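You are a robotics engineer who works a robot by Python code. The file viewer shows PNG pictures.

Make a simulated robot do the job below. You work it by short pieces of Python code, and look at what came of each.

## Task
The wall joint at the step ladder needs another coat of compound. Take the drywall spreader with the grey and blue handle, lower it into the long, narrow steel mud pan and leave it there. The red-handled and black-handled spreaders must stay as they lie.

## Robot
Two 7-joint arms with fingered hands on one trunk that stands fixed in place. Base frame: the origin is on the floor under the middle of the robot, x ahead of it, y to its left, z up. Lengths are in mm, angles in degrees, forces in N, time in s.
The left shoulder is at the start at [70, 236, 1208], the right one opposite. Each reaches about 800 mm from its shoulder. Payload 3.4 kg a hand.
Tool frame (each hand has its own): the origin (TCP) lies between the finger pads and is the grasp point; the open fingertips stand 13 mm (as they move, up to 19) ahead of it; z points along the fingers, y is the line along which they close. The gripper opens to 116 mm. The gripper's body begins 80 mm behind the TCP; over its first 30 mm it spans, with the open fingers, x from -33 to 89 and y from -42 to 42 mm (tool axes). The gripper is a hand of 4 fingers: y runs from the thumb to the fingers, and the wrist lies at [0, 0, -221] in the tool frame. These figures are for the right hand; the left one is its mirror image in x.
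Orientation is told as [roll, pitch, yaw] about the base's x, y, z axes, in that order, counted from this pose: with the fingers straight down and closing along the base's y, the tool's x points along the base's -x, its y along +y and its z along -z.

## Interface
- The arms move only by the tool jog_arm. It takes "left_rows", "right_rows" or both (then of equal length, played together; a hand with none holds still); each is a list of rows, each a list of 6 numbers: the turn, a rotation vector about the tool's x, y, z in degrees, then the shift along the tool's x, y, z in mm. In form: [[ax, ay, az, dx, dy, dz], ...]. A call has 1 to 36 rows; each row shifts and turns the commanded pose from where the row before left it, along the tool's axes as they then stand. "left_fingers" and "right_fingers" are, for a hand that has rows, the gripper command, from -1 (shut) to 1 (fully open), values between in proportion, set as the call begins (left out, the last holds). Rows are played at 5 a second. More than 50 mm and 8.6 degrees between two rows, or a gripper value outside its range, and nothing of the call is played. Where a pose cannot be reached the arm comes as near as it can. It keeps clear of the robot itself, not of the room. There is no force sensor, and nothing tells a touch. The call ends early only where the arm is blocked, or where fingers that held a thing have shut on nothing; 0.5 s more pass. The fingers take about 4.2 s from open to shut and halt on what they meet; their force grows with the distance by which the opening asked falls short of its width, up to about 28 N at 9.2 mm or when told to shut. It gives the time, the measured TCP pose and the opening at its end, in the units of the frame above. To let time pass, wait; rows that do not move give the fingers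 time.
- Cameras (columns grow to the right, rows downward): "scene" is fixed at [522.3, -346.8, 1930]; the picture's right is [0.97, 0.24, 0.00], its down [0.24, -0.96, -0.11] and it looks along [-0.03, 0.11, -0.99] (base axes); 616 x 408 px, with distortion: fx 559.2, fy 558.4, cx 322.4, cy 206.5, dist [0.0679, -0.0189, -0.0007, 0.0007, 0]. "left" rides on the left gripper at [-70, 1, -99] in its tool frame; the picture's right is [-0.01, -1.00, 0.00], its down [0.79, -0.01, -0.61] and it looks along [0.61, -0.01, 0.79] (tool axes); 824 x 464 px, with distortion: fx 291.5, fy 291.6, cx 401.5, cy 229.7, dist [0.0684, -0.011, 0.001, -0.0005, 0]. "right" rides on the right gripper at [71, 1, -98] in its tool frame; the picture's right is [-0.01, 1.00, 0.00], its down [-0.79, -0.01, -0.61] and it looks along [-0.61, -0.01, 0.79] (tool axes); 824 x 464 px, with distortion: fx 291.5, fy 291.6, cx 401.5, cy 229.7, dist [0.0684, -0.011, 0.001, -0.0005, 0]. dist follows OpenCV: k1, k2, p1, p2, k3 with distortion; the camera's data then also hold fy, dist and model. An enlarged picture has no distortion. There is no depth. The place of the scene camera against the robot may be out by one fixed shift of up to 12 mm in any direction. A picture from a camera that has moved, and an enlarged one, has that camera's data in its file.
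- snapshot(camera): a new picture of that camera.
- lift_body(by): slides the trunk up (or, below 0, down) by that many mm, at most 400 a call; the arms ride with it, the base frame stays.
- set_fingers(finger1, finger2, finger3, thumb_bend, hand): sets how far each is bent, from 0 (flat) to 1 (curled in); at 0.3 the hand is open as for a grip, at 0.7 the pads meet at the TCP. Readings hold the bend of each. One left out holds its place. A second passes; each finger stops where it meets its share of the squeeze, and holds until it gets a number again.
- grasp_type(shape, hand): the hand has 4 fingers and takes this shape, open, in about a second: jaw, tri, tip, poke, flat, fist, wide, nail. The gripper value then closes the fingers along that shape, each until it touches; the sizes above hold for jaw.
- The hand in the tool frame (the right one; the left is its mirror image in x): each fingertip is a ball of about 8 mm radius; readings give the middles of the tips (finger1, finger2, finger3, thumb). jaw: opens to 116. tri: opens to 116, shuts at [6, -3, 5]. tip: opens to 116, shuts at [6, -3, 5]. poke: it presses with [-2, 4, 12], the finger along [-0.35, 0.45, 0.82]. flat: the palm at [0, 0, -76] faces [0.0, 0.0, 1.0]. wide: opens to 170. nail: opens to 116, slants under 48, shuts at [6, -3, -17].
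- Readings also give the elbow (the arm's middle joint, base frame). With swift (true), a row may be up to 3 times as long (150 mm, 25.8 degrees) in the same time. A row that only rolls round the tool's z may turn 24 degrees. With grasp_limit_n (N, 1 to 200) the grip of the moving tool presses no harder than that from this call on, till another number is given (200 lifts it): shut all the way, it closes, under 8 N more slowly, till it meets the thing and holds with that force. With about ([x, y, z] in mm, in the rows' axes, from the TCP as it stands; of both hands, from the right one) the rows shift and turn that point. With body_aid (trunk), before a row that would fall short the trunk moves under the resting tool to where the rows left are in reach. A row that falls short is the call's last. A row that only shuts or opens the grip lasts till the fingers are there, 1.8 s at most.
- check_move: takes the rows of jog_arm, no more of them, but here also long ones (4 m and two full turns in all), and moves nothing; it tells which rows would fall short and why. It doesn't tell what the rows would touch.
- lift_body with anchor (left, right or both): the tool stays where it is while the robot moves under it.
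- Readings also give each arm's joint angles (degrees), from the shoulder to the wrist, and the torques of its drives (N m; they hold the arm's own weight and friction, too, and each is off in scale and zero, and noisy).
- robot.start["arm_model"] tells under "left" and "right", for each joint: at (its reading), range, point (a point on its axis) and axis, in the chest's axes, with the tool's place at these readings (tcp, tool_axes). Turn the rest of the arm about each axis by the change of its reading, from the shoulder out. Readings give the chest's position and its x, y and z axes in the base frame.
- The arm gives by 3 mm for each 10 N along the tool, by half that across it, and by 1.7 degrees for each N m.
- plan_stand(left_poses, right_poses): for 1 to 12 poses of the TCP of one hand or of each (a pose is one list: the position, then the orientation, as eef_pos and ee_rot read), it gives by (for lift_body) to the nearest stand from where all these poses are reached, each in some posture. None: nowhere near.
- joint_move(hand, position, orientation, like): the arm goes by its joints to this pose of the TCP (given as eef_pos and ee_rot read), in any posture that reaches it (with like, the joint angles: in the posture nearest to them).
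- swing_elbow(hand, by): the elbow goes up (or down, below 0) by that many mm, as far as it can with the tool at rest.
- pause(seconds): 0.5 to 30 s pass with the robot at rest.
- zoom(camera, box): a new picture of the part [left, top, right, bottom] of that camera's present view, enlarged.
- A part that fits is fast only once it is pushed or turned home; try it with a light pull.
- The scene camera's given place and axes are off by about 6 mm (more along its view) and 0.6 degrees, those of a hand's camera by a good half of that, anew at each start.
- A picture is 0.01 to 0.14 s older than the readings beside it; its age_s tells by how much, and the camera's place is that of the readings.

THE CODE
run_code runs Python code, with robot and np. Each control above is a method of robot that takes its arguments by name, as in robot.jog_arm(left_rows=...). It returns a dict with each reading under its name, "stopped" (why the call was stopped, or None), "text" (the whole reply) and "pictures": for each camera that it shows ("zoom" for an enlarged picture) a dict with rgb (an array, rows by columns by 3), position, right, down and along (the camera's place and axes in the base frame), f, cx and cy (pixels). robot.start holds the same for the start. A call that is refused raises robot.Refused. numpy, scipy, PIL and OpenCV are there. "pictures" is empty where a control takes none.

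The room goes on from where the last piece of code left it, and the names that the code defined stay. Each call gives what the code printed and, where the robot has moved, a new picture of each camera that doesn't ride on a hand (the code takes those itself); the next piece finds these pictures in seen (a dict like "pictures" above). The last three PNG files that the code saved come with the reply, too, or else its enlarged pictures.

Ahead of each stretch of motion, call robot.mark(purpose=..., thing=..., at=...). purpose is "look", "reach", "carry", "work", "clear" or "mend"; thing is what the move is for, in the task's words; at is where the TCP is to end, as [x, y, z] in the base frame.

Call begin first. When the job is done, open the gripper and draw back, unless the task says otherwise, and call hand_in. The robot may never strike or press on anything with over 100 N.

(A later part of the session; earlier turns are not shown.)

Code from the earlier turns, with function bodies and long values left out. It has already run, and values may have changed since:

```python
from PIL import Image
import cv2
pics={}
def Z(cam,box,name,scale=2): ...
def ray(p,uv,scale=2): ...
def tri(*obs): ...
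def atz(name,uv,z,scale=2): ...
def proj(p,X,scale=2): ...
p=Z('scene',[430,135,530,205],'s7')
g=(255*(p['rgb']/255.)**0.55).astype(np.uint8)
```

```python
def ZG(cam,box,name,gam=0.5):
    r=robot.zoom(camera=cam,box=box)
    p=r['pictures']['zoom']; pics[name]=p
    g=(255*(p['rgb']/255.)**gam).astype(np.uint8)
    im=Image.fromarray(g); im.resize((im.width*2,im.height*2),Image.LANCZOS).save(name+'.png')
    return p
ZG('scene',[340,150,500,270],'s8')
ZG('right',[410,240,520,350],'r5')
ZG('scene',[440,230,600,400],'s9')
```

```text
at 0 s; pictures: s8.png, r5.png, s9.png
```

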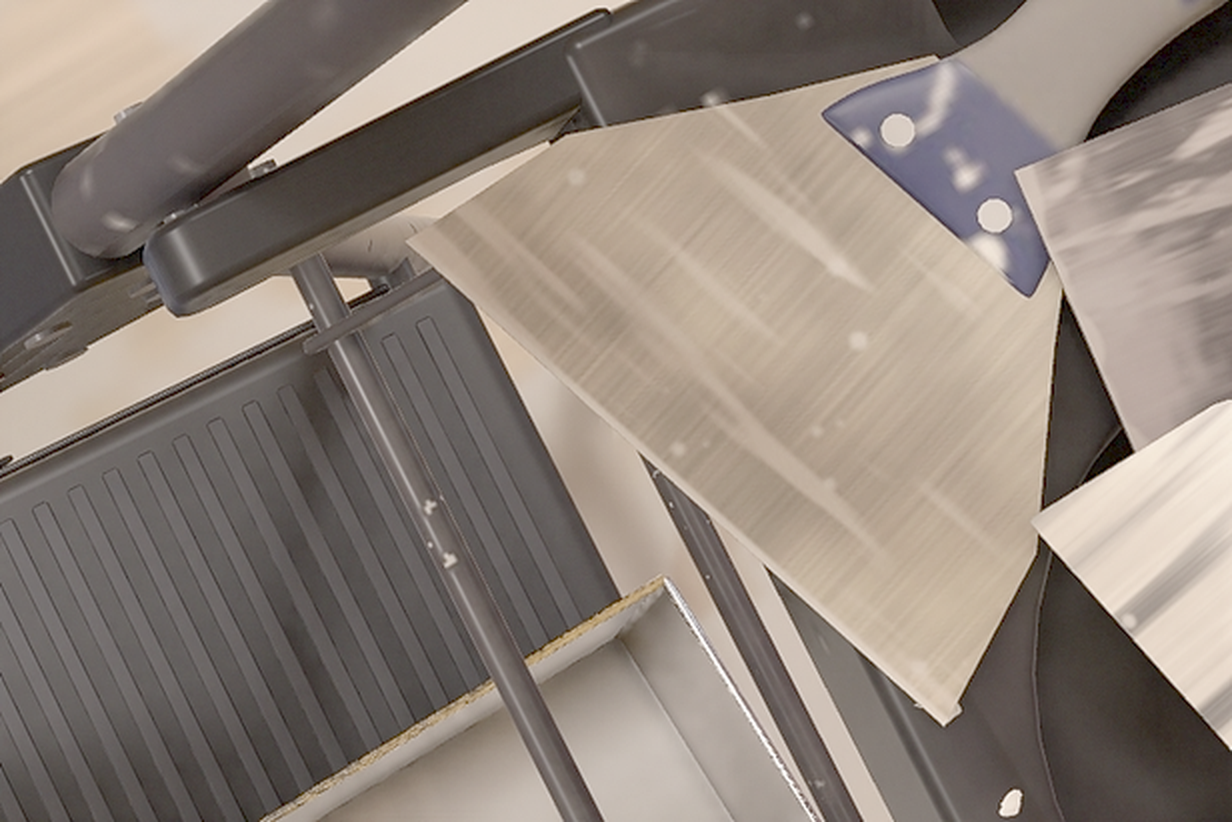

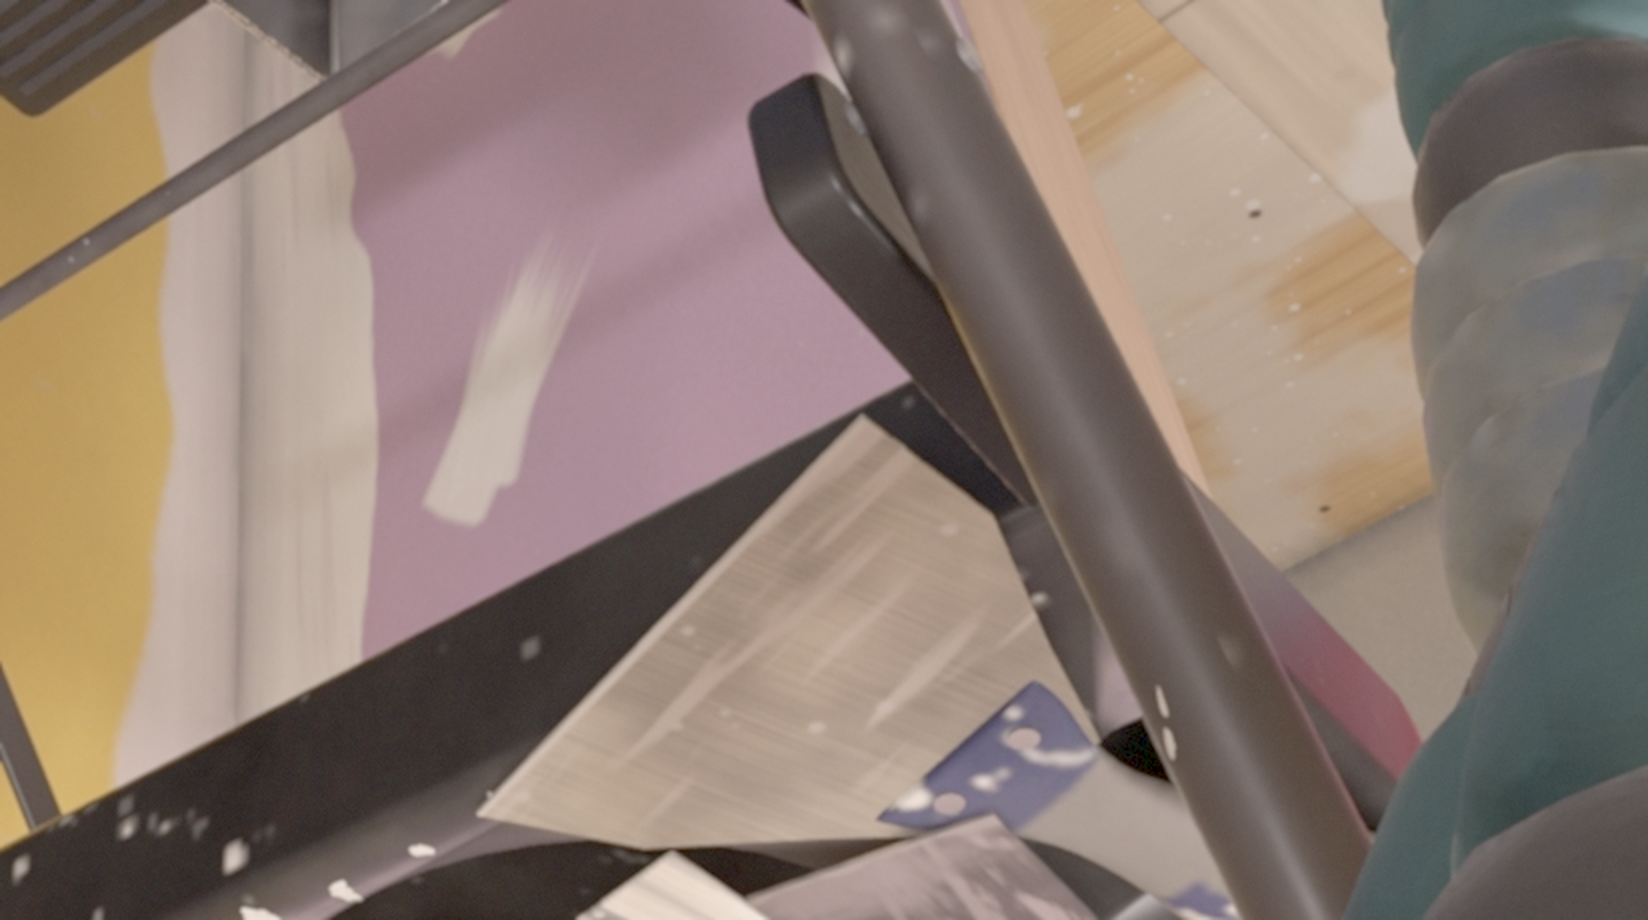

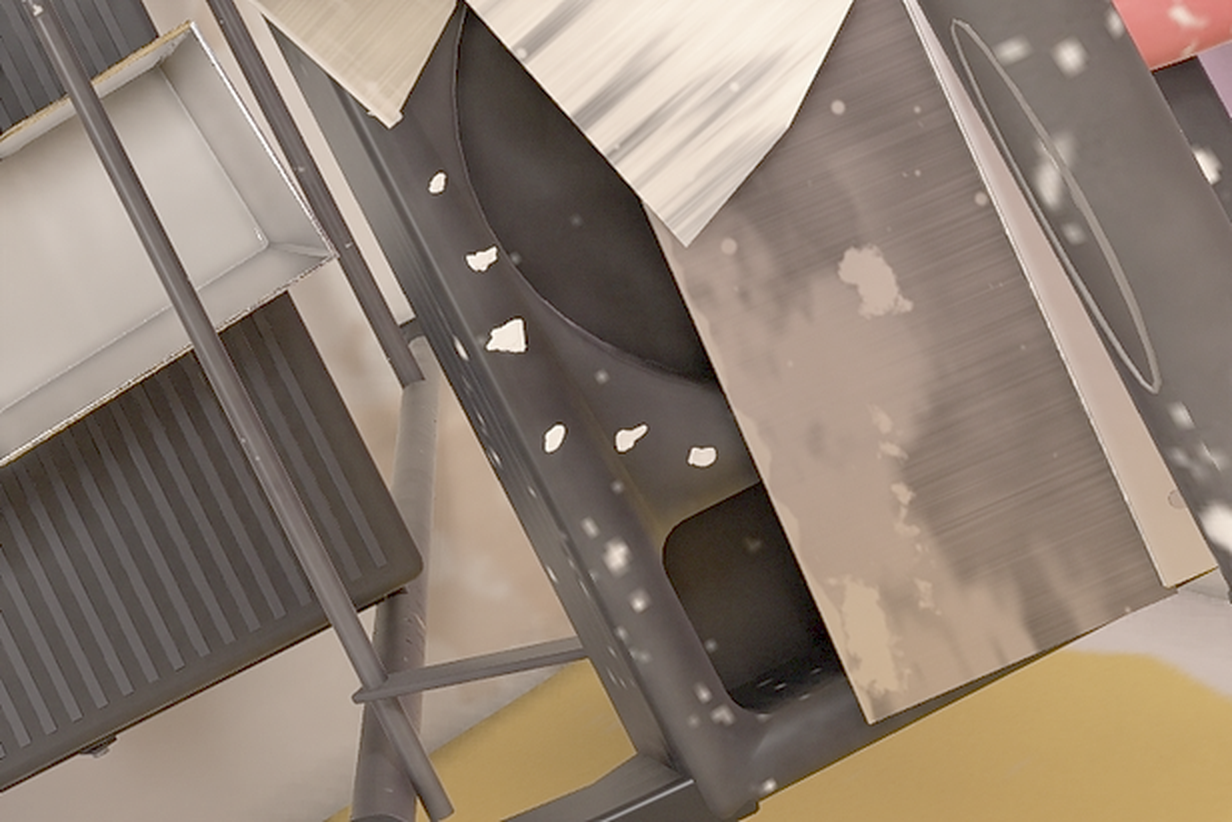

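```python
for n,a,b in [('sp1',(437,183),(1133,611)),('sp2',(482,259),(1081,637)),('sp3',(509,336),(1028,657)),('sp4',(555,437),(963,685)),('sp5',(628,438),(979,714)),('sp6',(703,456),(981,743)),('rodend',(440,815),(706,353)),('link',(356,697),(765,297)),('armR',(690,781),(756,778))]:
    print(n,tri(('s9',a),('r3',b)))
print('A2',tri(('s8',(566,134)),('r5',(995,515))))
print('B2',tri(('s8',(1037,553)),('r5',(648,848))))
print('armtop near inner',tri(('s8',(188,296)),('r5',(780,220))))
print('armtop near outer',tri(('s8',(160,230)),('r5',(845,185))))
e1=atz('s8',(568,55),1111);e2=atz('s8',(925,790),1111);e3=atz('s9',(680,760),1111)
print(e1,e2,e3,np.degrees(np.arctan2(*(e3-e1)[[1,0]]))+90)
th=np.radians(np.degrees(np.arctan2(*(e3-e1)[[1,0]]))+90)
U=np.array([np.cos(th),np.sin(th),0]);V=np.array([-np.sin(th),np.cos(th),0]);Zu=np.array([0,0,1.])
O=np.array([587.5,-200.2,0])
def L(X): X=np.array(X,float)-O; return np.array([X@U,X@V,X[2]]).round(1)
def W(u,v,z): return O+u*U+v*V+z*Zu
for n,X in dict(e1=e1,e2=e2,e3=e3,B=[721.5,-275.4,1115],A2=tri(('s8',(566,134)),('r5',(995,515)))[0],B2=tri(('s8',(1037,553)),('r5',(648,848)))[0],arm=tri(('s8',(188,296)),('r5',(780,220)))[0],arm2=atz('s8',(578,100),1105),big=[708.8,-157.1,1123.9],wh=[729.1,-229.8,1120.4],rs=[586.2,-153,1233.6],rs2=[571.8,-165.2,1193.5],rod=[635.3,-245.5,897],p1=[467.8,-469.9,772],p2=[548.8,-549.9,772],p3=[713.6,-222.8,770],p4=[797,-303.4,770],riv1=[682.9,-154,1121],riv2=[706.6,-167.5,1122],hL=atz('s3',(545,308),1122),hR=atz('s3',(630,455),1122),hneckL=atz('s3',(385,525),1120),hneckR=atz('s3',(460,600),1120),trayc=atz('s3',(790,310),1111)).items(): print(n,L(X))
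# top rail: intersect rays with the rail plane
a=L([586.2,-153,1233.6]);b=L([571.8,-165.2,1193.5]);print('slope',(a[0]-b[0])/(a[2]-b[2]))
print('foot',L(atz('s0',(197,295),0,1)) if 's0' in pics else None)
pics['s0']=robot.start['pictures']['scene']
print('foot',atz('s0',(197,295),0,1),L(atz('s0',(197,295),0,1)))
for z in (1300,1350,1400,1450,1500): print(z,L(atz('s3',(720,470),z)),a[0]+0.45*(z-a[2]))
```

```text
sp1 (array([ 738.8, -288.2, 1113.3]), [0.6, 0.6])
sp2 (array([ 756.6, -307.2, 1112.9]), [0.9, 0.9])
sp3 (array([ 768.9, -327.4, 1113.7]), [0.9, 0.9])
sp4 (array([ 788., -353., 1114.]), [0.9, 0.9])
sp5 (array([ 808.9, -347.8, 1114.3]), [0.6, 0.6])
sp6 (array([ 831.4, -347.7, 1114.3]), [0.7, 0.7])
rodend (array([ 845.5, -497.7,  898.3]), [0.5, 0.5])
link (array([ 807.8, -463.9,  894.2]), [0.0, 0.0])
armR (array([ 843. , -439. , 1122.2]), [1.0, 1.0])
A2 (array([ 615.1, -169.8, 1112.7]), [0.2, 0.2])
B2 (array([ 732.1, -234.8, 1117.4]), [0.2, 0.2])
armtop near inner (array([ 544.4, -221.1, 1095.5]), [0.6, 0.6])
armtop near outer (array([ 535. , -208.7, 1095.3]), [0.2, 0.2])
[ 611.8 -152.6 1111. ] [ 721.3 -289.3 1111. ] [ 843.6 -434.1 1111. ] 39.46960601097147
e1 [  49.    21.3 1111. ]
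e2 [  46.7 -153.8 1111. ]
e3 [  49.  -343.4 1111. ]
B [  55.6 -143.2 1115. ]
A2 [  40.6    5.9 1112.7]
B2 [  89.6 -118.6 1117.4]
arm [ -46.6   11.3 1095.5]
arm2 [  48.   12. 1105.]
big [ 121.   -43.8 1123.9]
wh [  90.5 -112.9 1120.4]
rs [  29.    37.3 1233.6]
rs2 [  10.1   37.  1193.5]
rod [  8.1 -65.4 897. ]
p1 [-263.8 -132.1  772. ]
p2 [-252.2 -245.4  772. ]
p3 [ 83.  -97.6 770. ]
p4 [  96.1 -212.8  770. ]
riv1 [ 103.  -25. 1121.]
riv2 [ 112.7  -50.5 1122. ]
hL [ 214.4   25.2 1122. ]
hR [ 216.1  -20.4 1122. ]
hneckL [ 148.8   -9.  1120. ]
hneckR [ 157.5  -35.8 1120. ]
trayc [ 279.4   -2.7 1111. ]
slope 0.4713216957605995
foot None
foot [ 128.5 -528.9    0. ] [-563.3   38.     0. ]
1300 [ 152.3  -42.7 1300. ] 58.88000000000004
1350 [ 128.9  -45.  1350. ] 81.38000000000005
1400 [ 105.4  -47.3 1400. ] 103.88000000000004
1450 [  81.9  -49.5 1450. ] 126.38000000000004
1500 [  58.4  -51.9 1500. ] 148.88000000000005
at 0 s; pictures: none, as the robot has not moved
```

```python
from scipy.spatial.transform import Rotation as Rot, Slerp
from scipy.optimize import least_squares
R0=np.diag([-1.,1,-1])
def rpy2R(r): return Rot.from_euler('xyz',r,degrees=True).as_matrix()@R0
def R2rpy(R): return Rot.from_matrix(R@R0.T).as_euler('xyz',degrees=True)
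def rv(ax,deg): ax=np.array(ax,float); return Rot.from_rotvec(ax/np.linalg.norm(ax)*np.radians(deg)).as_matrix()
M=robot.start['arm_model']['right']
CP=np.array(robot.start['chest position']);CA=np.array(robot.start['chest axes']).T
def fk(q,dz=0):
    R=np.eye(3);t=np.zeros(3);pts=[]
    for i in range(7):
        p=np.array(M['point'][i]);Ri=rv(M['axis'][i],q[i]-M['at'][i])
        pts.append(R@p+t)
        t=R@(p-Ri@p)+t;R=R@Ri
    c=CP+[0,0,dz]
    return CA@(R@np.array(M['tcp'])+t)+c, CA@R@np.array(M['tool_axes']).T, [CA@p+c for p in pts]
q0=np.array(robot.start['right_joint angles'])
print(fk(q0)[:2])
lo,hi=np.array(M['range']).T
def ik(P,R,qi,dz=0,w=0.02):
    def f(q):
        p,r,_=fk(q,dz)
        return np.r_[p-P,Rot.from_matrix(r@R.T).as_rotvec()*300,w*(q-qi)]
    s=least_squares(f,np.clip(qi,lo+1,hi-1),bounds=(lo,hi))
    return s.x,np.linalg.norm(s.fun[:6])
def handR(yaw,pitch=0,roll=0):
    y=np.radians(yaw);z=np.array([np.cos(y),np.sin(y),0]);x=np.array([np.sin(y),-np.cos(y),0])
    R=np.stack([x,np.cross(z,x),z],1)
    return R@rv([1,0,0],pitch)@rv([0,0,1],roll)
Rg=handR(49.5,4,-1);print(Rg.round(3))
Pg=W(28,-29,1112);Ppre=Pg-Rg[:,2]*90
rng=np.random.default_rng(0)
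for nm,P,R,dz in [('pre',Ppre,Rg,0),('grasp',Pg,Rg,0),('back',W(-230,-130,1150),handR(42,0,20),0),('place',W(-185,-160,808),handR(33,-24,62),-150)]:
    print(nm,P.round())
    sols=[]
    for k in range(14):
        qi=q0 if k==0 else rng.uniform(lo,hi)
        q,e=ik(P,R,qi,dz)
        if e<1: print('  ',k,q.round(),fk(q,dz)[2][3].round())
```

```text
(array([ 261.24232957, -314.35196253, 1355.20715558]), array([[-1.00000566e+00, -7.52524956e-04,  2.79672605e-03],
       [-7.43582903e-04,  1.00000114e+00,  6.01412983e-04],
       [-2.79667453e-03,  5.98133950e-04, -1.00000728e+00]]))
[[ 0.759  0.059  0.648]
 [-0.65   0.042  0.759]
 [ 0.017 -0.997  0.07 ]]
pre [ 569. -273. 1106.]
   0 [ 10.  38.   9.  97. -63.  54. -68.] [ 136. -407. 1003.]
   2 [  51.  -19.   67.   97. -135.  115.  -77.] [ 286. -173. 1051.]
   5 [ 18.  15.  25.  97. -87.  75. -62.] [ 174. -319.  968.]
   6 [ 10.  37.   9.  97. -64.  54. -68.] [ 136. -405. 1002.]
   7 [  9.  55.  -4.  97. -39.  42. -81.] [ 123. -459. 1056.]
   11 [ 11.  63. -12.  97. -24.  38. -91.] [ 123. -476. 1086.]
   12 [  9.  55.  -4.  97. -38.  42. -82.] [ 123. -459. 1058.]
   13 [  46.   79.  -61.   97. -164.  -37.   61.] [ 136. -499. 1164.]
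grasp [ 628. -205. 1112.]
   0 [  63.   65.  -75.   90. -164.  -28.   61.] [ 201. -471. 1151.]
   4 [ 40. -15.  43.  90.  56. -92. 109.] [ 260. -182. 1017.]
   5 [ 37.  56. -38.  90. -26.  29. -90.] [ 190. -452. 1088.]
   6 [ 41.  58. -43.  90. -19.  29. -95.] [ 191. -457. 1099.]
   7 [ 43.  59. -46.  90. -15.  28. -97.] [ 192. -459. 1105.]
   8 [ 24.  22.   4.  90. -83.  56. -63.] [ 200. -341.  990.]
   10 [ -66.  125.   35.   90.   68.   45. -149.] [ 236. -449. 1257.]
   12 [  90.   64. -110.   90. -137.  -34.   43.] [ 214. -470. 1200.]
   13 [ 115.   -8.  147.   90.  137.  100. -137.] [ 327. -214. 1304.]
back [ 493. -447. 1150.]
   0 [  1.  45.  39.  91. -62.  74. -41.] [  95. -441. 1027.]
   1 [-11.  54.  37.  91. -47.  65. -48.] [  65. -469. 1062.]
   2 [  41.   15.   62.   91. -109.  115.  -37.] [ 248. -330. 1022.]
   6 [141.  34. 136.  91. -89. -99.  59.] [ 221. -406. 1364.]
   7 [  33.   19.   56.   91.   81. -107.  145.] [ 218. -349. 1007.]
   9 [ 138.  109. -134.   91.  164.  -55.  113.] [  38. -501. 1143.]
   11 [ 138.  109. -134.   91.  164.  -55.  113.] [  38. -501. 1143.]
   12 [  53.  103.  -71.   91. -160.  -55.   89.] [  49. -509. 1236.]
   13 [ 29. 106. -54.  91.  30.  58. -97.] [  59. -505. 1262.]
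place [ 546. -441.  808.]
   0 [ -6.  59.   9.  84. -63.  48.  -6.] [  83. -473.  920.]
   2 [115.  28. 147.  84. 102.  77. -83.] [ 292. -379. 1135.]
   3 [  88.   86. -117.   84.    3.   33.  -45.] [ 113. -507. 1044.]
   4 [  3.  83. -25.  84. 164. -34. 148.] [  99. -506. 1014.]
   5 [ -7.  62.   7.  84. 122. -45. 172.] [  82. -479.  931.]
   6 [ 115.   84. -147.   84.   11.   33.  -50.] [ 119. -506. 1055.]
   7 [-52. 129. -15.  84.  74.  54. -82.] [ 218. -453. 1139.]
   8 [  48.    0.   75.   84. -159.  109.  -29.] [ 278. -264.  881.]
   9 [ -49.  122.  -10.   84. -116.  -48.  101.] [ 195. -470. 1129.]
   10 [ 69.  87. -97.  84.   0.  33. -43.] [ 110. -507. 1039.]
   11 [ -7.  62.   7.  84. 122. -45. 172.] [  82. -479.  931.]
   12 [113.  26. 145.  84. -75. -79.  97.] [ 298. -372. 1131.]
   13 [ 101.   86. -132.   84.    6.   33.  -47.] [ 115. -507. 1048.]
at 0 s; pictures: none, as the robot has not moved
```

```python
def rows_from(poses,P,R):
    rows=[]
    for P1,R1 in poses:
        w=Rot.from_matrix(R.T@R1).as_rotvec(degrees=True);d=R.T@(P1-P)
        rows.append([float(x) for x in np.r_[w,d]]);P,R=P1,R1
    return rows
def bez(pts,t):
    pts=[np.array(p,float) for p in pts]
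    while len(pts)>1: pts=[a+(b-a)*t for a,b in zip(pts,pts[1:])]
    return pts[0]
def ease(t,a=0.2):
    t=min(max(t,0),1);v=1/(1-a)
    if t<a: return v*t*t/(2*a)
    if t>1-a: return 1-v*(1-t)**2/(2*a)
    return v*(t-a/2)
def slerp(Ra,Rb,t): return Ra@Rot.from_rotvec(Rot.from_matrix(Ra.T@Rb).as_rotvec()*t).as_matrix()
def stat(rows):
    r=np.array(rows);print(len(r),'rows; max turn',np.linalg.norm(r[:,:3],axis=1).max().round(1),'max shift',np.linalg.norm(r[:,3:],axis=1).max().round(1))
Pc=np.array(robot.start['right_eef_pos']);Rc=rpy2R(robot.start['right_ee_rot'])
# blade plane
pts=np.array([[587.5,-200.2,1109.4],[721.5,-275.4,1115],[615.1,-169.8,1112.7],[732.1,-234.8,1117.4],[667.3,-152.9,1116.4],[718.8,-181.8,1118.4]])
n=np.linalg.svd(pts-pts.mean(0))[2][2];n*=np.sign(n[2]);print(n)
def Rfrom(n,yaw):
    z=np.array([np.cos(np.radians(yaw)),np.sin(np.radians(yaw)),0]);z-=n*(z@n);z/=np.linalg.norm(z);y=-n
    return np.stack([np.cross(y,z),y,z],1)
Rg=Rfrom(n,47);Pg=W(29,-29,1112);Ppre=Pg-Rg[:,2]*72
N=28
poses=[(bez([Pc,W(-320,-60,1230),Ppre-Rg[:,2]*170,Ppre],ease(i/N)),slerp(Rc,Rg,ease(i/(N-3),0.15))) for i in range(1,N+1)]
rows=rows_from(poses,Pc,Rc);stat(rows)
q=q0
for P,R in poses:
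    q,e=ik(P,R,q);pp=fk(q)[2]
    print(L(P),L(pp[5]),q.round(),round(e,1))
print(robot.check_move(right_rows=rows)['text'])
print(Ppre,R2rpy(Rg))
```

```text
[-0.06275255 -0.03927573  0.997256  ]
28 rows; max turn 7.1 max shift 24.1
[-322.8  113.5 1352.1] [-324.6  115.8 1573.5] [ 23. 143.  17.  98. -29. 114. 109.] 0.0
[-322.6  107.3 1347.7] [-328.6  116.9 1568.8] [ 24. 141.  16. 100. -31. 112. 108.] 0.0
[-322.1   97.4 1340.3] [-335.6  118.5 1560.2] [ 26. 139.  16. 103. -34. 110. 105.] 0.0
[-321.    84.1 1329.9] [-345.7  120.6 1546.8] [ 29. 135.  15. 107. -39. 106. 102.] 0.0
[-318.9   68.1 1316.5] [-356.8  119.8 1528.4] [ 33. 130.  13. 111. -45. 103.  99.] 0.0
[-315.2   50.6 1300.4] [-367.3  115.8 1505.4] [ 38. 125.   9. 116. -52.  99.  95.] 0.0
[-310.3   34.2 1283.9] [-377.3  111.3 1480.4] [ 46. 120.   2. 121. -58.  95.  92.] 0.0
[-304.2   19.6 1267.6] [-386.5  106.4 1454. ] [ 55. 118.  -9. 126. -64.  89.  86.] 0.0
[-296.9    6.7 1251.7] [-394.8  101.1 1426.4] [ 64. 120. -21. 130. -67.  80.  80.] 0.0
[-288.6   -4.6 1236.1] [-401.9   95.  1398.1] [ 70. 122. -31. 134. -70.  71.  74.] 0.0
[-279.1  -14.5 1221. ] [-407.7   88.2 1369.1] [ 74. 125. -41. 137. -73.  61.  67.] 0.0
[-268.6  -22.9 1206.4] [-411.9   80.3 1340. ] [ 76. 127. -49. 139. -76.  51.  61.] 0.0
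[-257.   -29.9 1192.5] [-414.4   71.4 1310.8] [ 78. 128. -57. 140. -80.  42.  54.] 0.0
[-244.5  -35.7 1179.3] [-414.9   61.3 1282. ] [ 78. 127. -65. 140. -82.  33.  46.] 0.0
[-230.9  -40.3 1166.9] [-413.3   50.1 1254. ] [ 79. 126. -72. 139. -83.  24.  37.] 0.0
[-216.4  -43.8 1155.5] [-409.4   37.8 1226.9] [ 82. 123. -80. 137. -79.  18.  24.] 0.0
[-200.9  -46.3 1145. ] [-403.    24.5 1201.2] [ 91. 119. -92. 134. -72.  15.   5.] 0.0
[-184.6  -47.9 1135.5] [-394.1   10.1 1177.2] [ 106.  117. -108.  131.  -62.   16.  -15.] 0.0
[-167.3  -48.6 1127.3] [-382.6   -5.  1155.2] [ 123.  116. -125.  126.  -53.   18.  -34.] 0.0
[-149.2  -48.5 1120.2] [-368.4  -20.9 1135.4] [ 139.  117. -140.  121.  -46.   23.  -49.] 0.0
[-130.3  -47.7 1114.5] [-351.4  -37.4 1118.2] [ 140.  109. -147.  115.  -16.   23.  -83.] 0.1
[-110.5  -46.3 1110.2] [-331.8  -52.8 1104.5] [ 131.   96. -147.  110.   21.   29. -118.] 0.0
[ -90.6  -44.4 1107.5] [-310.9  -63.4 1095.8] [ 125.   86. -146.  105.   37.   35. -133.] 0.0
[ -73.6  -42.5 1106.3] [-292.9  -69.1 1091.5] [ 120.   80. -144.  102.   44.   39. -139.] 0.0
[ -60.   -40.8 1106.1] [-278.9  -70.  1090.3] [ 117.   77. -143.  100.   47.   40. -142.] 0.0
[ -50.2  -39.6 1106.4] [-269.1  -68.8 1090.5] [ 116.   75. -142.   99.   50.   40. -144.] 0.0
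[ -44.2  -38.8 1106.7] [-263.1  -68.  1090.9] [ 115.   73. -141.   99.   51.   40. -145.] 0.0
[ -42.2  -38.5 1106.9] [-261.1  -67.7 1091. ] [ 115.   73. -141.   99.   52.   40. -145.] 0.0
every row is in reach
right fingertips at the last pose, as now bent (base frame): [[598.0, -263.0, 1043.0], [571.0, -237.0, 1042.0], [562.0, -242.0, 1173.0], [590.0, -268.0, 1174.0]]
[ 579.41531042 -256.74239377 1106.8513908 ] [-94.10138681   1.09770472 137.        ]
at 0 s; pictures: scene
```

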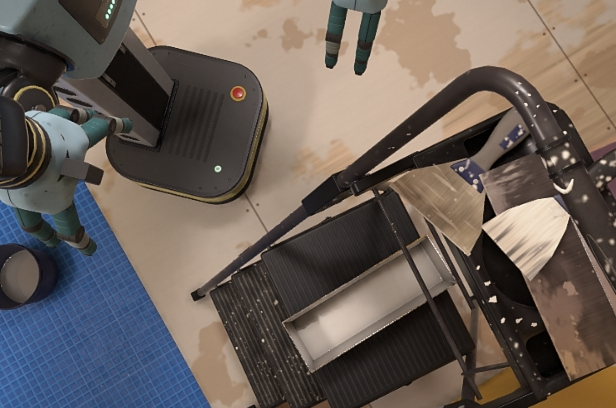

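```python
def segd(P,a,b):
    t=np.clip((P-a)@(b-a)/((b-a)@(b-a)),0,1);return np.linalg.norm(P-a-t[:,None]*(b-a),axis=1)
railL=(W(-563,42,0),W(105,42,1385))
def handpts(op=116):
    h=op/2+16
    return np.array([[x,y,z] for x in(-30,30) for y,z in[(h,10),(-h,10),(h/2+35,-35),(-h/2-35,-35),(42,-90),(-42,-90)]]+[[89,0,-80],[89,0,-110]]+[[45*np.cos(a),45*np.sin(a),z] for a in np.arange(0,6.2,0.8) for z in(-140,-180,-221,-260)])
Pmid=Pg-Rg[:,2]*170
qm,e=ik(Pmid,Rg,np.array([0,65,0,100,-30,50,-80.]));print(qm.round(),e)
for t in np.linspace(0,1,11):
    P,R,pp=fk(q0+(qm-q0)*t)
    print(round(t,1),L(P),L(pp[5]),R2rpy(R).round(),R2rpy(slerp(Rc,Rg,t)).round(),(segd(handpts()@R.T+P,*railL).min()-15).round())
print()
w0=Pc-221*Rc[:,2];w1=Ppre-221*Rg[:,2]
N=28;poses=[]
for i in range(1,N+1):
    R=slerp(Rc,Rg,ease(i/(N-3),0.15));w=bez([w0,W(-340,-30,1400),w1-Rg[:,2]*190+[0,0,5],w1],ease(i/N))
    poses.append((w+221*R[:,2],R))
rows=rows_from(poses,Pc,Rc);stat(rows)
q=q0
for P,R in poses:
    q,e=ik(P,R,q);pp=fk(q)[2]
    print(L(P),L(pp[5]),q.round(),round(e,1),(segd(handpts()@R.T+P,*railL).min()-15).round())
print(robot.check_move(right_rows=rows)['text'])
print(robot.check_move(right_rows=[[0,0,0,0,0,0]])['text'])
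```

```text
[-15.  57.  18. 102. -32.  46. -86.] 0.005634055159310188
0.0 [-324.4  119.3 1355.2] [-324.9  119.5 1576.6] [ 0. -0.  0.] [ 0. -0.  0.] 312.0
0.1 [-294.4   96.6 1330.2] [-326.1   72.8 1548. ] [ 8. -6. 22.] [ -5. -10.  11.] 299.0
0.2 [-264.7   78.5 1305.7] [-326.7   29.3 1512.5] [ 12. -17.  41.] [-13. -19.  22.] 244.0
0.3 [-236.2   63.5 1282.3] [-327.2   -9.5 1470.5] [ 10. -30.  60.] [-22. -26.  36.] 195.0
0.4 [-209.9   49.9 1260. ] [-328.1  -42.5 1422.8] [ -2. -43.  81.] [-34. -31.  52.] 161.0
0.5 [-186.6   36.3 1238.4] [-329.9  -68.8 1370.5] [-25. -49. 107.] [-48. -33.  69.] 142.0
0.6 [-167.    21.6 1216.5] [-332.7  -87.5 1314.7] [-50. -46. 132.] [-61. -31.  86.] 132.0
0.7 [-151.8    5.1 1193.1] [-337.   -98.2 1256.8] [-69. -36. 146.] [-73. -26. 101.] 121.0
0.8 [-141.6  -13.2 1166.7] [-342.6 -100.6 1198.1] [-81. -23. 149.] [-82. -18. 115.] 94.0
0.9 [-137.2  -32.5 1135.9] [-349.7  -94.7 1140.1] [-89. -11. 146.] [-89.  -9. 127.] 74.0
1.0 [-139.1  -51.5 1099.8] [-358.   -80.7 1084. ] [-94.   1. 137.] [-94.   1. 137.] 68.0

28 rows; max turn 7.1 max shift 36.9
[-321.7  111.4 1351.5] [-323.5  113.8 1572.9] [ 22. 143.  17.  98. -29. 114. 109.] 0.0 306.0
[-318.2   99.1 1345.4] [-324.2  108.6 1566.5] [ 22. 141.  16.  99. -32. 112. 107.] 0.0 299.0
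[-312.    79.  1335.7] [-325.4  100.2 1555.7] [ 22. 139.  16. 101. -36. 108. 103.] 0.0 286.0
[-302.8   52.3 1323. ] [-327.5   88.7 1540. ] [ 23. 135.  15. 103. -42. 103.  99.] 0.0 269.0
[-292.7   22.9 1307.1] [-330.7   74.6 1519. ] [ 23. 131.  13. 106. -49.  97.  94.] 0.0 252.0
[-282.9   -6.9 1287.7] [-335.    58.4 1492.8] [ 25. 126.  10. 109. -56.  91.  90.] 0.0 235.0
[-272.9  -34.4 1268.3] [-339.9   42.6 1464.8] [ 27. 121.   5. 111. -63.  85.  86.] 0.0 221.0
[-262.7  -59.  1249.8] [-345.    27.8 1436.1] [ 31. 116.  -1. 114. -70.  79.  81.] 0.0 209.0
[-252.3  -80.3 1232.3] [-350.2   14.  1407.1] [ 37. 114. -10. 116. -75.  71.  76.] 0.0 199.0
[-241.8  -98.4 1215.8] [-3.5510e+02  1.2000e+00  1.3779e+03] [ 41. 113. -19. 117. -78.  62.  70.] 0.0 191.0
[-231.1 -113.2 1200.5] [-359.7  -10.6 1348.7] [ 44. 113. -28. 118. -81.  52.  64.] 0.0 184.0
[-220.3 -124.5 1186.4] [-363.6  -21.3 1319.9] [ 46. 113. -35. 118. -82.  42.  58.] 0.0 177.0
[-209.4 -132.4 1173.4] [-366.8  -31.1 1291.7] [ 47. 112. -41. 118. -82.  33.  50.] 0.0 170.0
[-198.5 -136.9 1161.7] [-368.9  -39.8 1264.4] [ 49. 111. -47. 117. -80.  25.  41.] 0.0 163.0
[-187.5 -138.  1151.1] [-369.9  -47.6 1238.1] [ 53. 108. -54. 116. -75.  18.  27.] 0.0 155.0
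[-176.4 -136.  1141.8] [-369.3  -54.3 1213.2] [ 62. 105. -65. 115. -63.  14.   7.] 0.0 146.0
[-165.1 -130.8 1133.6] [-367.2  -60.  1189.9] [ 77. 102. -82. 113. -45.  13. -20.] 0.0 135.0
[-153.6 -122.7 1126.8] [-363.2  -64.7 1168.4] [  95.  101. -101.  111.  -25.   14.  -48.] 0.0 123.0
[-141.9 -111.8 1121.2] [-357.2  -68.3 1149. ] [ 109.  100. -117.  110.   -7.   17.  -73.] 0.0 110.0
[-129.7  -98.4 1116.8] [-348.8  -71.  1132. ] [ 116.   98. -127.  108.    8.   21.  -93.] 0.0 95.0
[-116.9  -82.8 1113.9] [-338.   -72.5 1117.6] [ 118.   94. -133.  106.   20.   27. -110.] 0.0 79.0
[-103.3  -66.5 1111.7] [-324.6  -73.1 1106. ] [ 116.   90. -134.  104.   29.   32. -123.] 0.0 62.0
[ -88.5  -53.6 1109.3] [-308.8  -72.6 1097.7] [ 113.   86. -134.  103.   35.   36. -131.] 0.0 49.0
[ -74.2  -44.8 1108.1] [-293.5  -71.5 1093.2] [ 111.   82. -133.  101.   39.   38. -136.] 0.0 41.0
[ -61.3  -40.9 1107.2] [-280.2  -70.1 1091.3] [ 109.   79. -132.  100.   42.   38. -139.] 0.0 39.0
[ -50.9  -39.6 1106.7] [-269.8  -68.9 1090.8] [ 108.   77. -132.   99.   45.   38. -141.] 0.0 41.0
[ -44.4  -38.8 1106.8] [-263.3  -68.  1090.9] [ 107.   76. -131.   99.   46.   38. -142.] 0.0 42.0
[ -42.2  -38.5 1106.9] [-261.1  -67.7 1091. ] [ 107.   75. -131.   99.   47.   38. -142.] 0.0 42.0
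every row is in reach
right fingertips at the last pose, as now bent (base frame): [[599.0, -264.0, 1043.0], [571.0, -238.0, 1042.0], [563.0, -243.0, 1174.0], [590.0, -269.0, 1174.0]]
every row is in reach
right fingertips at the last pose, as now bent (base frame): [[244.0, -249.0, 1350.0], [282.0, -249.0, 1350.0], [282.0, -381.0, 1350.0], [244.0, -381.0, 1350.0]]
at 0 s; pictures: scene
```

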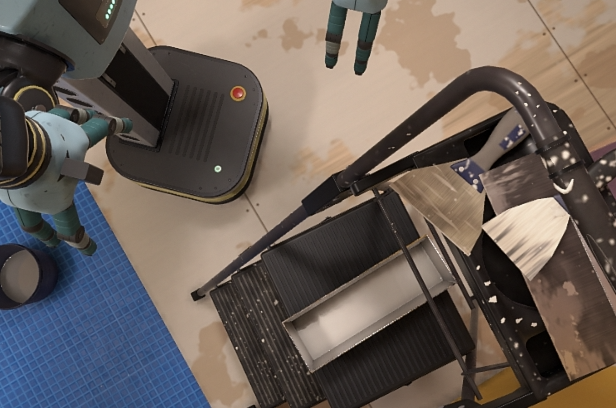

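```python
def show(r):
    global Pc,Rc,last
    last=r
    Pc=np.array(r['right_eef_pos']);Rc=rpy2R(r['right_ee_rot'])
    print('stopped',r['stopped'],'t',r['time_s'],'P',Pc,'L',L(Pc),'rot',r['right_ee_rot'],'w',r['right_grip_width'])
    print(' q',r['right_joint angles'],'elbow',r['right_elbow'],'chest',r['chest position'])
    print(' tips',r['right_fingertips'],'bend',r['right_bend'],'tq',r['right_joint torques'])
robot.mark(purpose='reach',thing='drywall spreader with the grey and blue handle',at=[float(x) for x in Pg.round()])
r=robot.joint_move(hand='right',position=[float(x) for x in Pmid],orientation=[float(x) for x in R2rpy(Rg)],like=[float(x) for x in qm])
show(r)
def S(cam,name,scale=2,gam=0.8):
    p=robot.snapshot(camera=cam)['pictures'][cam];pics[name]=p
    g=(255*(p['rgb']/255.)**gam).astype(np.uint8)
    im=Image.fromarray(g); im.resize((im.width*scale,im.height*scale),Image.LANCZOS).save(name+'.png');return p
p=S('right','h1')
print(proj(p,[[587.5,-200.2,1109.4],[615.1,-169.8,1112.7],[708.8,-157.1,1123.9]]))
```

```text
stopped None t 4.1 P [ 512.9 -327.9 1099.8] L [-138.8  -51.2 1099.8] rot [-94.0, 0.8, 137.1] w 115.9
 q [-27.4, 71.6, 18.3, 103.4, -5.3, 41.2, -104.8] elbow [58.9, -497.9, 1126.9] chest [3.1, -1.6, 1208.2]
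 tips [[18.9, 66.4, 5.2], [-18.1, 66.0, 4.6], [-17.8, -66.1, 4.7], [18.9, -65.0, 5.6]] bend [0.3, 0.3, 0.3, 0.3] tq [4.79, 7.72, 7.37, 2.24, 0.51, 0.23, 0.0]
[[800.85479163 309.99525308]
 [800.20002798 276.76912734]
 [789.12741802 110.19974547]]
at 4 s; pictures: scene, h1.png
```

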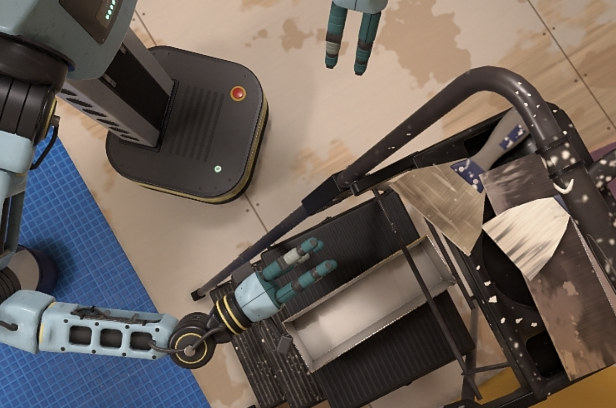

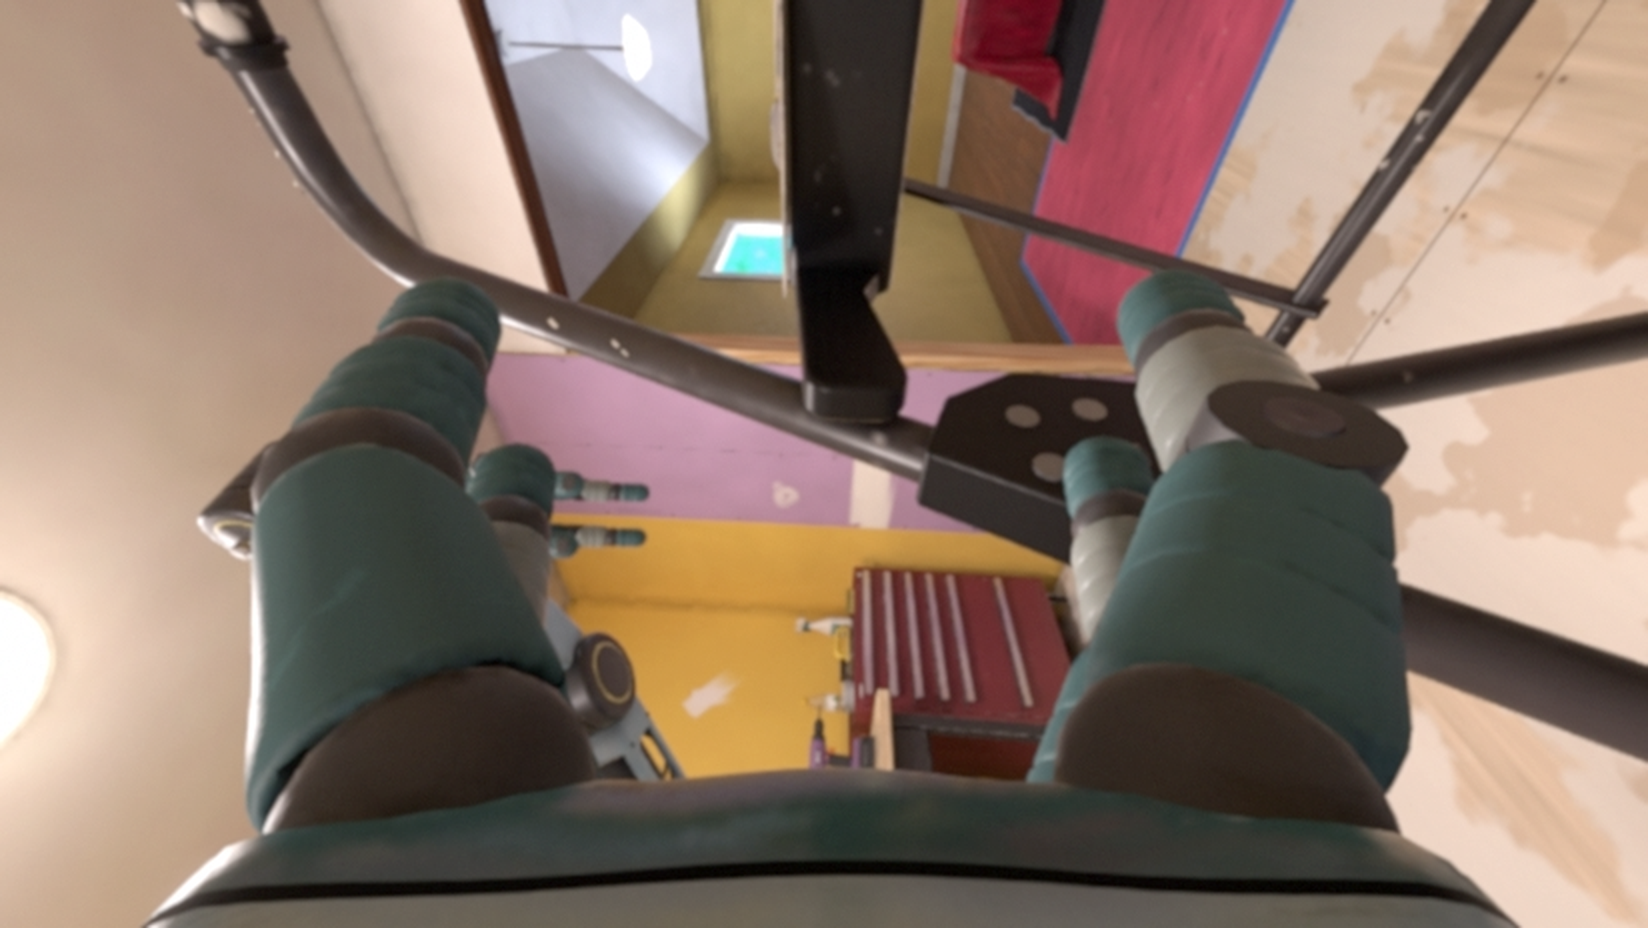

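```python
ZG('right',[330,0,470,170],'h1z',0.6)
p=ZG('scene',[250,160,480,310],'s10',0.7)
tips=np.array(last['right_fingertips'])@Rc.T+Pc
print(proj(p,tips))
im=np.array(Image.open('s10.png'))
for x,y in proj(p,tips): cv2.circle(im,(int(x),int(y)),3,(255,0,0),-1)
Image.fromarray(im).save('s10.png')
ZG('right',[370,110,450,220],'h1y',0.5)
```

```text
[[438.45312335 571.46152932]
 [368.53017281 467.84395108]
 [331.51549562 459.16812257]
 [413.85181598 578.95296157]]
at 4 s; pictures: h1z.png, s10.png, h1y.png
```

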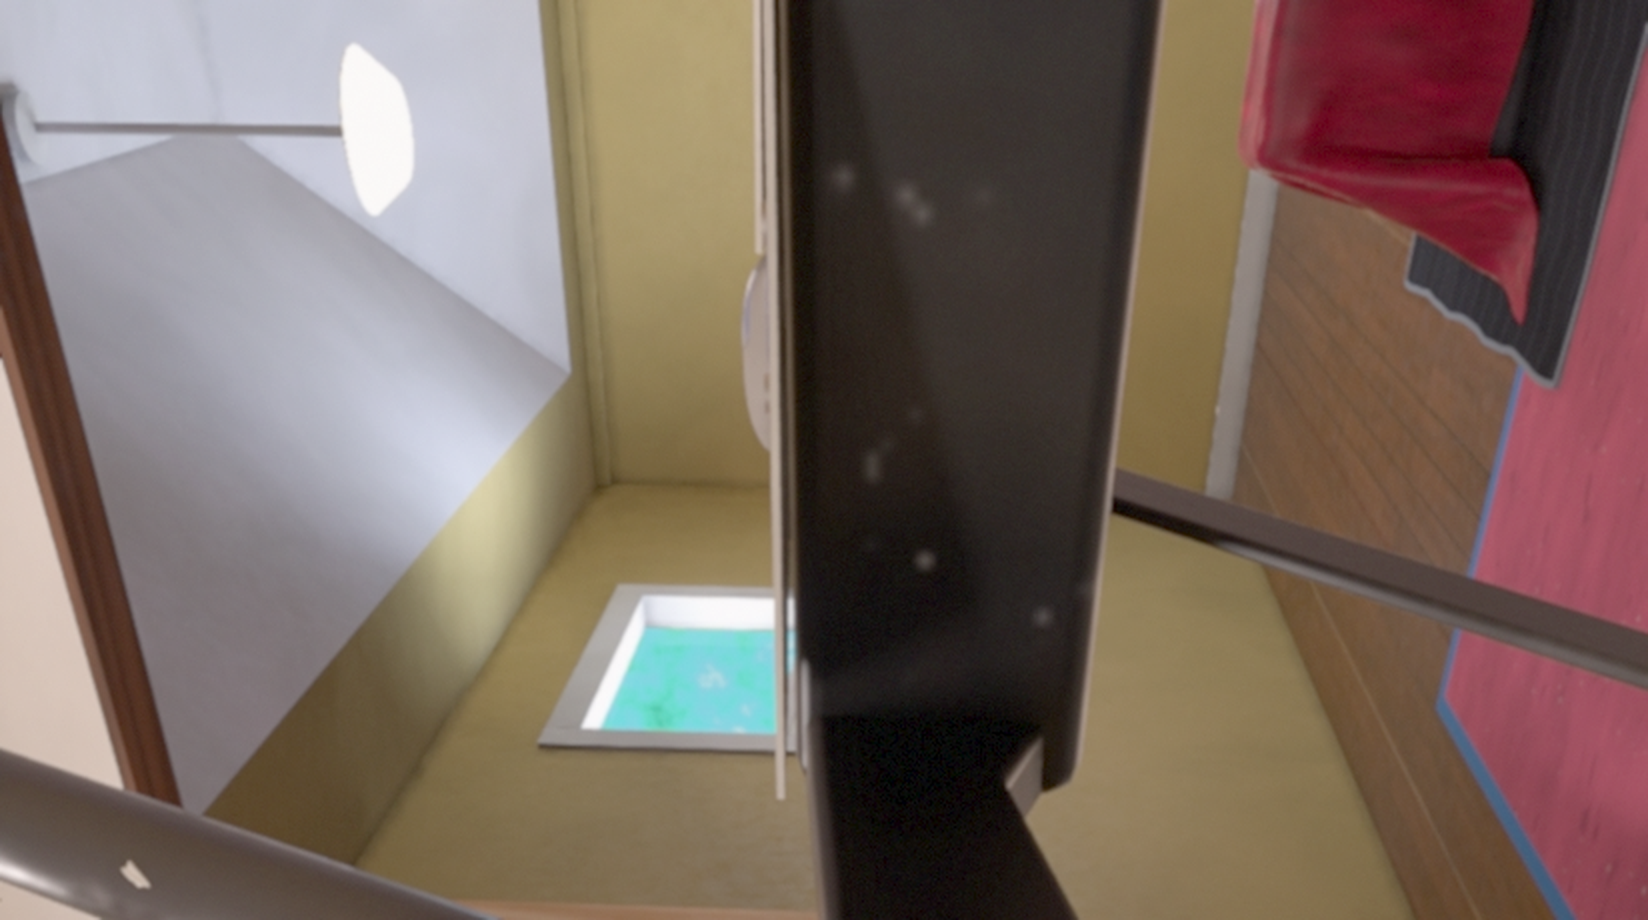

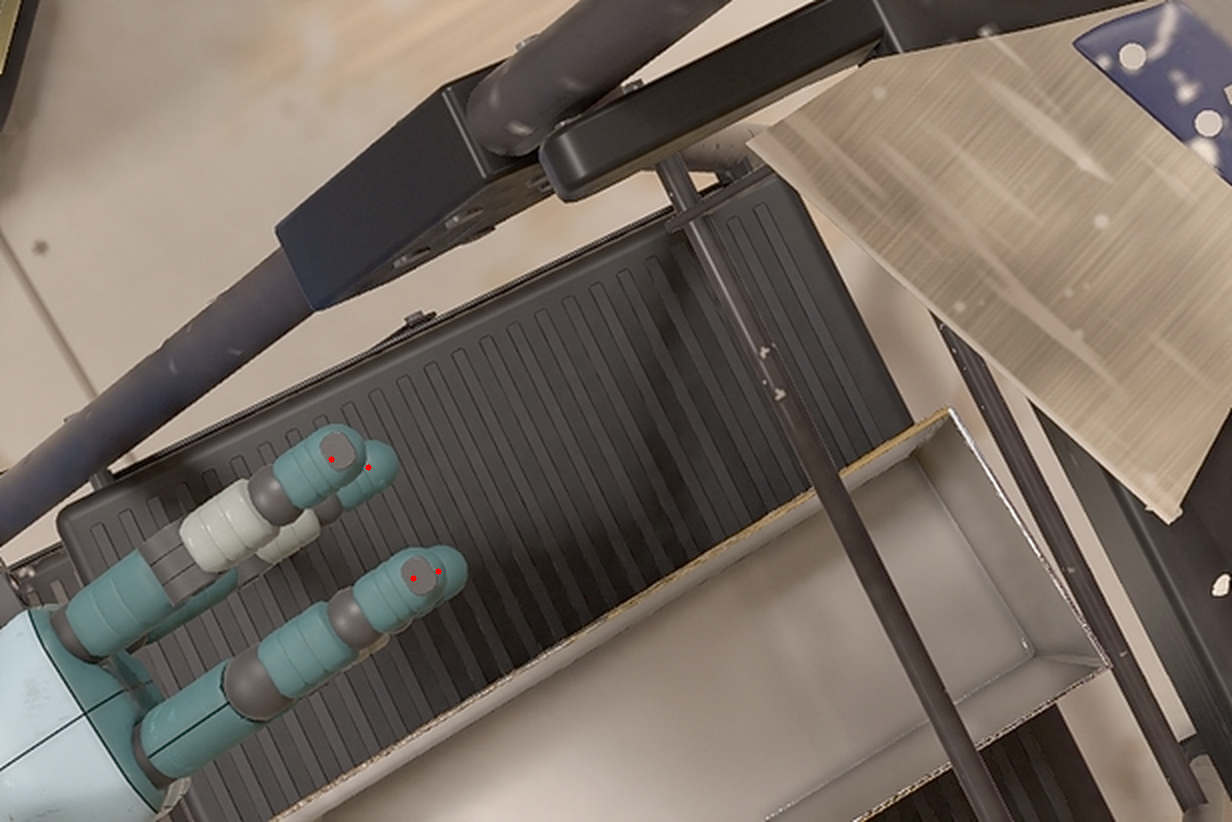

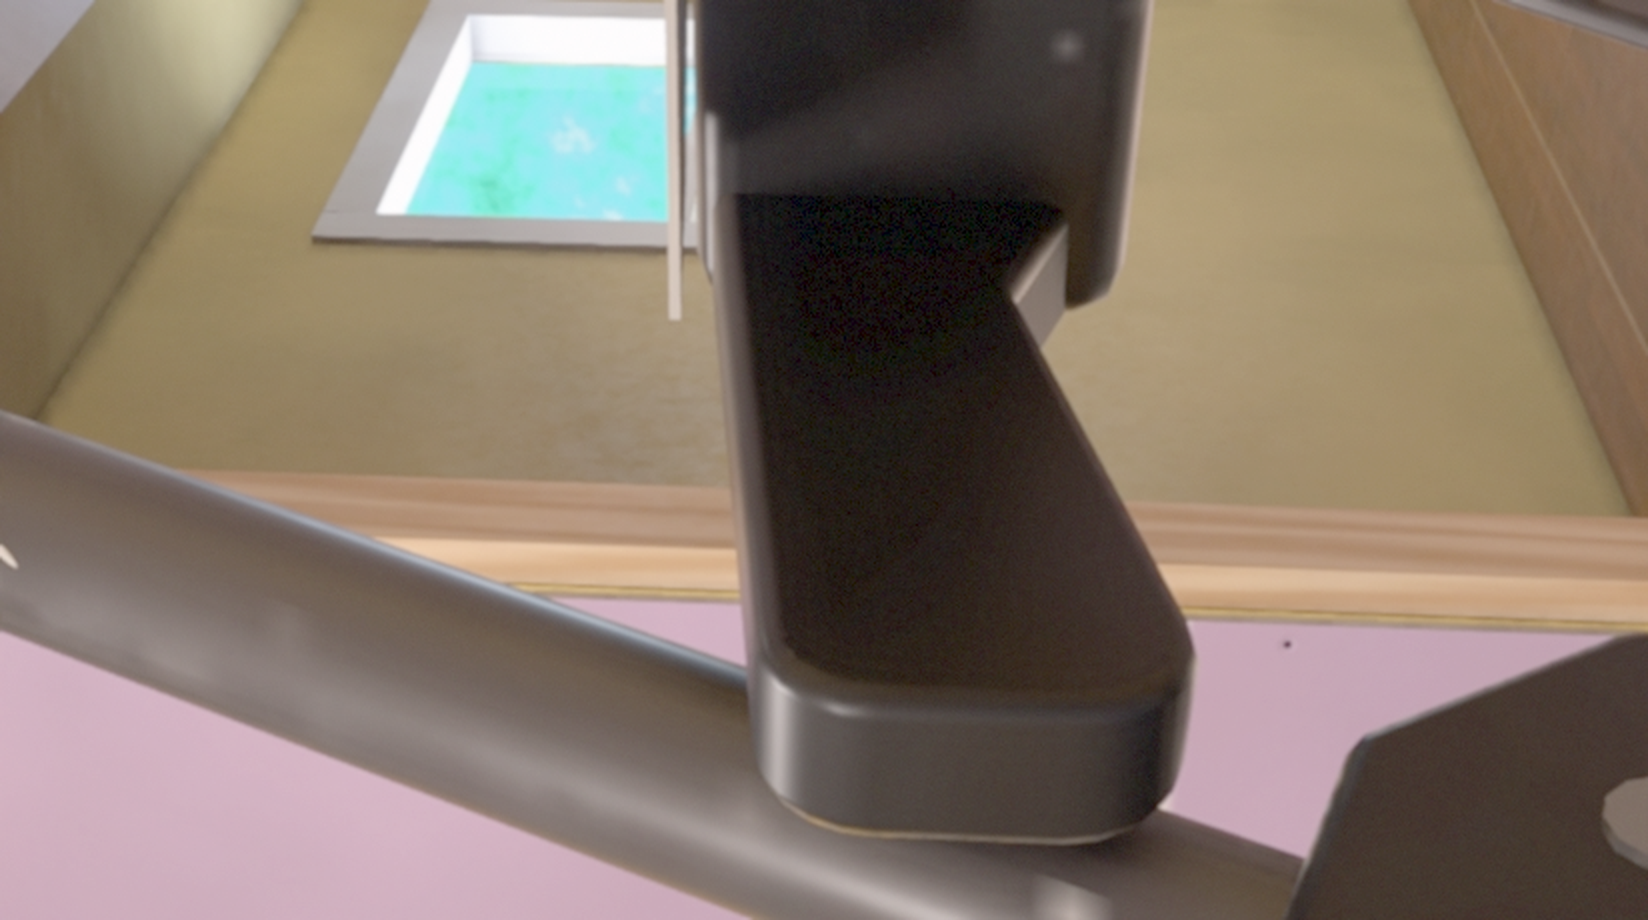

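```python
nom=np.array([[19,66,5],[-19,66,5],[-19,-66,5],[19,-66,5]])
print(proj(pics['h1'],nom@Rc.T+Pc))
for nm,obs in dict(A=[('s1',(253,433)),('r1',(826,143)),('h1z',(781,799))],big=[('s1',(659,387)),('r1',(936,484)),('h1z',(758,255))],rs=[('s1',(340,202)),('r1',(1190,628)),('h1',(553,323))]).items():
    for sub in [(0,1),(0,2),(1,2),(0,1,2)]:
        X,e=tri(*[obs[i] for i in sub]);print(nm,sub,L(X),e,'tool',(Rc.T@(X-Pc)).round(1))
# blade edge at image top: intersect with the vertical plane through A-B
def hit(name,uv,P0,nn,scale=2):
    c,d=ray(pics[name],uv,scale);return c+d*((np.array(P0)-c)@nn)/(d@nn)
aa=np.array([0.489,0.872,0])
for uv in [(781,799),(775,400),(770,5)]:
    X=hit('h1z',uv,[587.5,-200.2,0],aa);print(L(X),(Rc.T@(X-Pc)).round(1))
print('tray top',[L(hit('h1z',uv,W(48,0,0),U)) for uv in [(803,660),(783,5),(1085,660),(1160,5),(900,717)]])
print('spot',L(tri(('r5',(908,402)),('h1z',(1042,617)))[0]),L(tri(('r5',(531,648)),('h1z',(912,203)))[0]))
im=np.array(Image.open('h1.png'))
for x,y in proj(pics['h1'],nom@Rc.T+Pc): cv2.circle(im,(int(x),int(y)),4,(255,0,0),-1)
for c in nom:
    cc=c@Rc.T+Pc;d=cc-pics['h1']['position'];d/=np.linalg.norm(d);e1_=np.cross(d,[0,0,1]);e1_/=np.linalg.norm(e1_);e2_=np.cross(d,e1_)
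    for a_ in np.arange(0,6.28,0.2):
        x,y=proj(pics['h1'],cc+8*(np.cos(a_)*e1_+np.sin(a_)*e2_))[0];cv2.circle(im,(int(x),int(y)),1,(255,255,0),-1)
Image.fromarray(im[200:600,300:1348]).save('h1o.png')
```

```text
[[1141.54840967  345.4873879 ]
 [1083.91760398  496.16701909]
 [ 513.37771527  500.45110623]
 [ 450.14620176  351.15628348]]
A (0, 1) [   0.     0.  1109.4] [0.0, 0.0] tool [-32.1   0.  144.7]
A (0, 2) [  -0.    -2.8 1116.2] [2.5, 2.5] tool [-29.2  -6.7 144.8]
A (1, 2) [-1.0000e-01 -2.2000e+00  1.1135e+03] [4.2, 4.2] tool [-29.9  -4.  144.5]
A (0, 1, 2) [-5.0000e-01 -1.5000e+00  1.1137e+03] [1.2, 3.8, 4.7] tool [-30.6  -4.3 144.3]
big (0, 1) [ 121.   -43.8 1123.9] [0.0, 0.0] tool [ 27.6  -5.6 259.5]
big (0, 2) [ 119.7  -46.7 1130.2] [2.8, 2.8] tool [ 30.3 -12.  258.3]
big (1, 2) [ 119.9  -46.3 1127.6] [4.1, 4.1] tool [ 29.9  -9.4 258.3]
big (0, 1, 2) [ 119.8  -45.4 1127.8] [1.5, 3.6, 4.7] tool [ 29.   -9.6 258.3]
rs (0, 1) [  29.    37.3 1233.6] [0.3, 0.3] tool [ -63.5 -122.   187. ]
rs (0, 2) [  28.7   33.6 1240.3] [2.8, 2.8] tool [ -59.8 -128.6  186.7]
rs (1, 2) [  29.1   34.2 1237. ] [4.6, 4.6] tool [ -60.4 -125.3  186.9]
rs (0, 1, 2) [  28.4   35.  1237.2] [1.5, 4.1, 5.2] tool [ -61.3 -125.6  186.4]
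[   1.8   -4.7 1116.3] [-27.1  -6.7 146.3]
[  21.7  -55.7 1117.6] [ 26.1  -6.4 159.2]
[  38.2  -98.2 1118.6] [ 70.4  -6.  170. ]
tray top [array([  48. ,   -5.3, 1116.7]), array([  48. ,  -96.8, 1117.8]), array([  48. ,   -6.7, 1068.1]), array([  48. ,  -97.1, 1067.5]), array([  48. ,    4.7, 1099.6])]
spot [  46.5  -11.1 1073.2] [  12.5  -89.4 1105.9]
at 4 s; pictures: h1o.png
```

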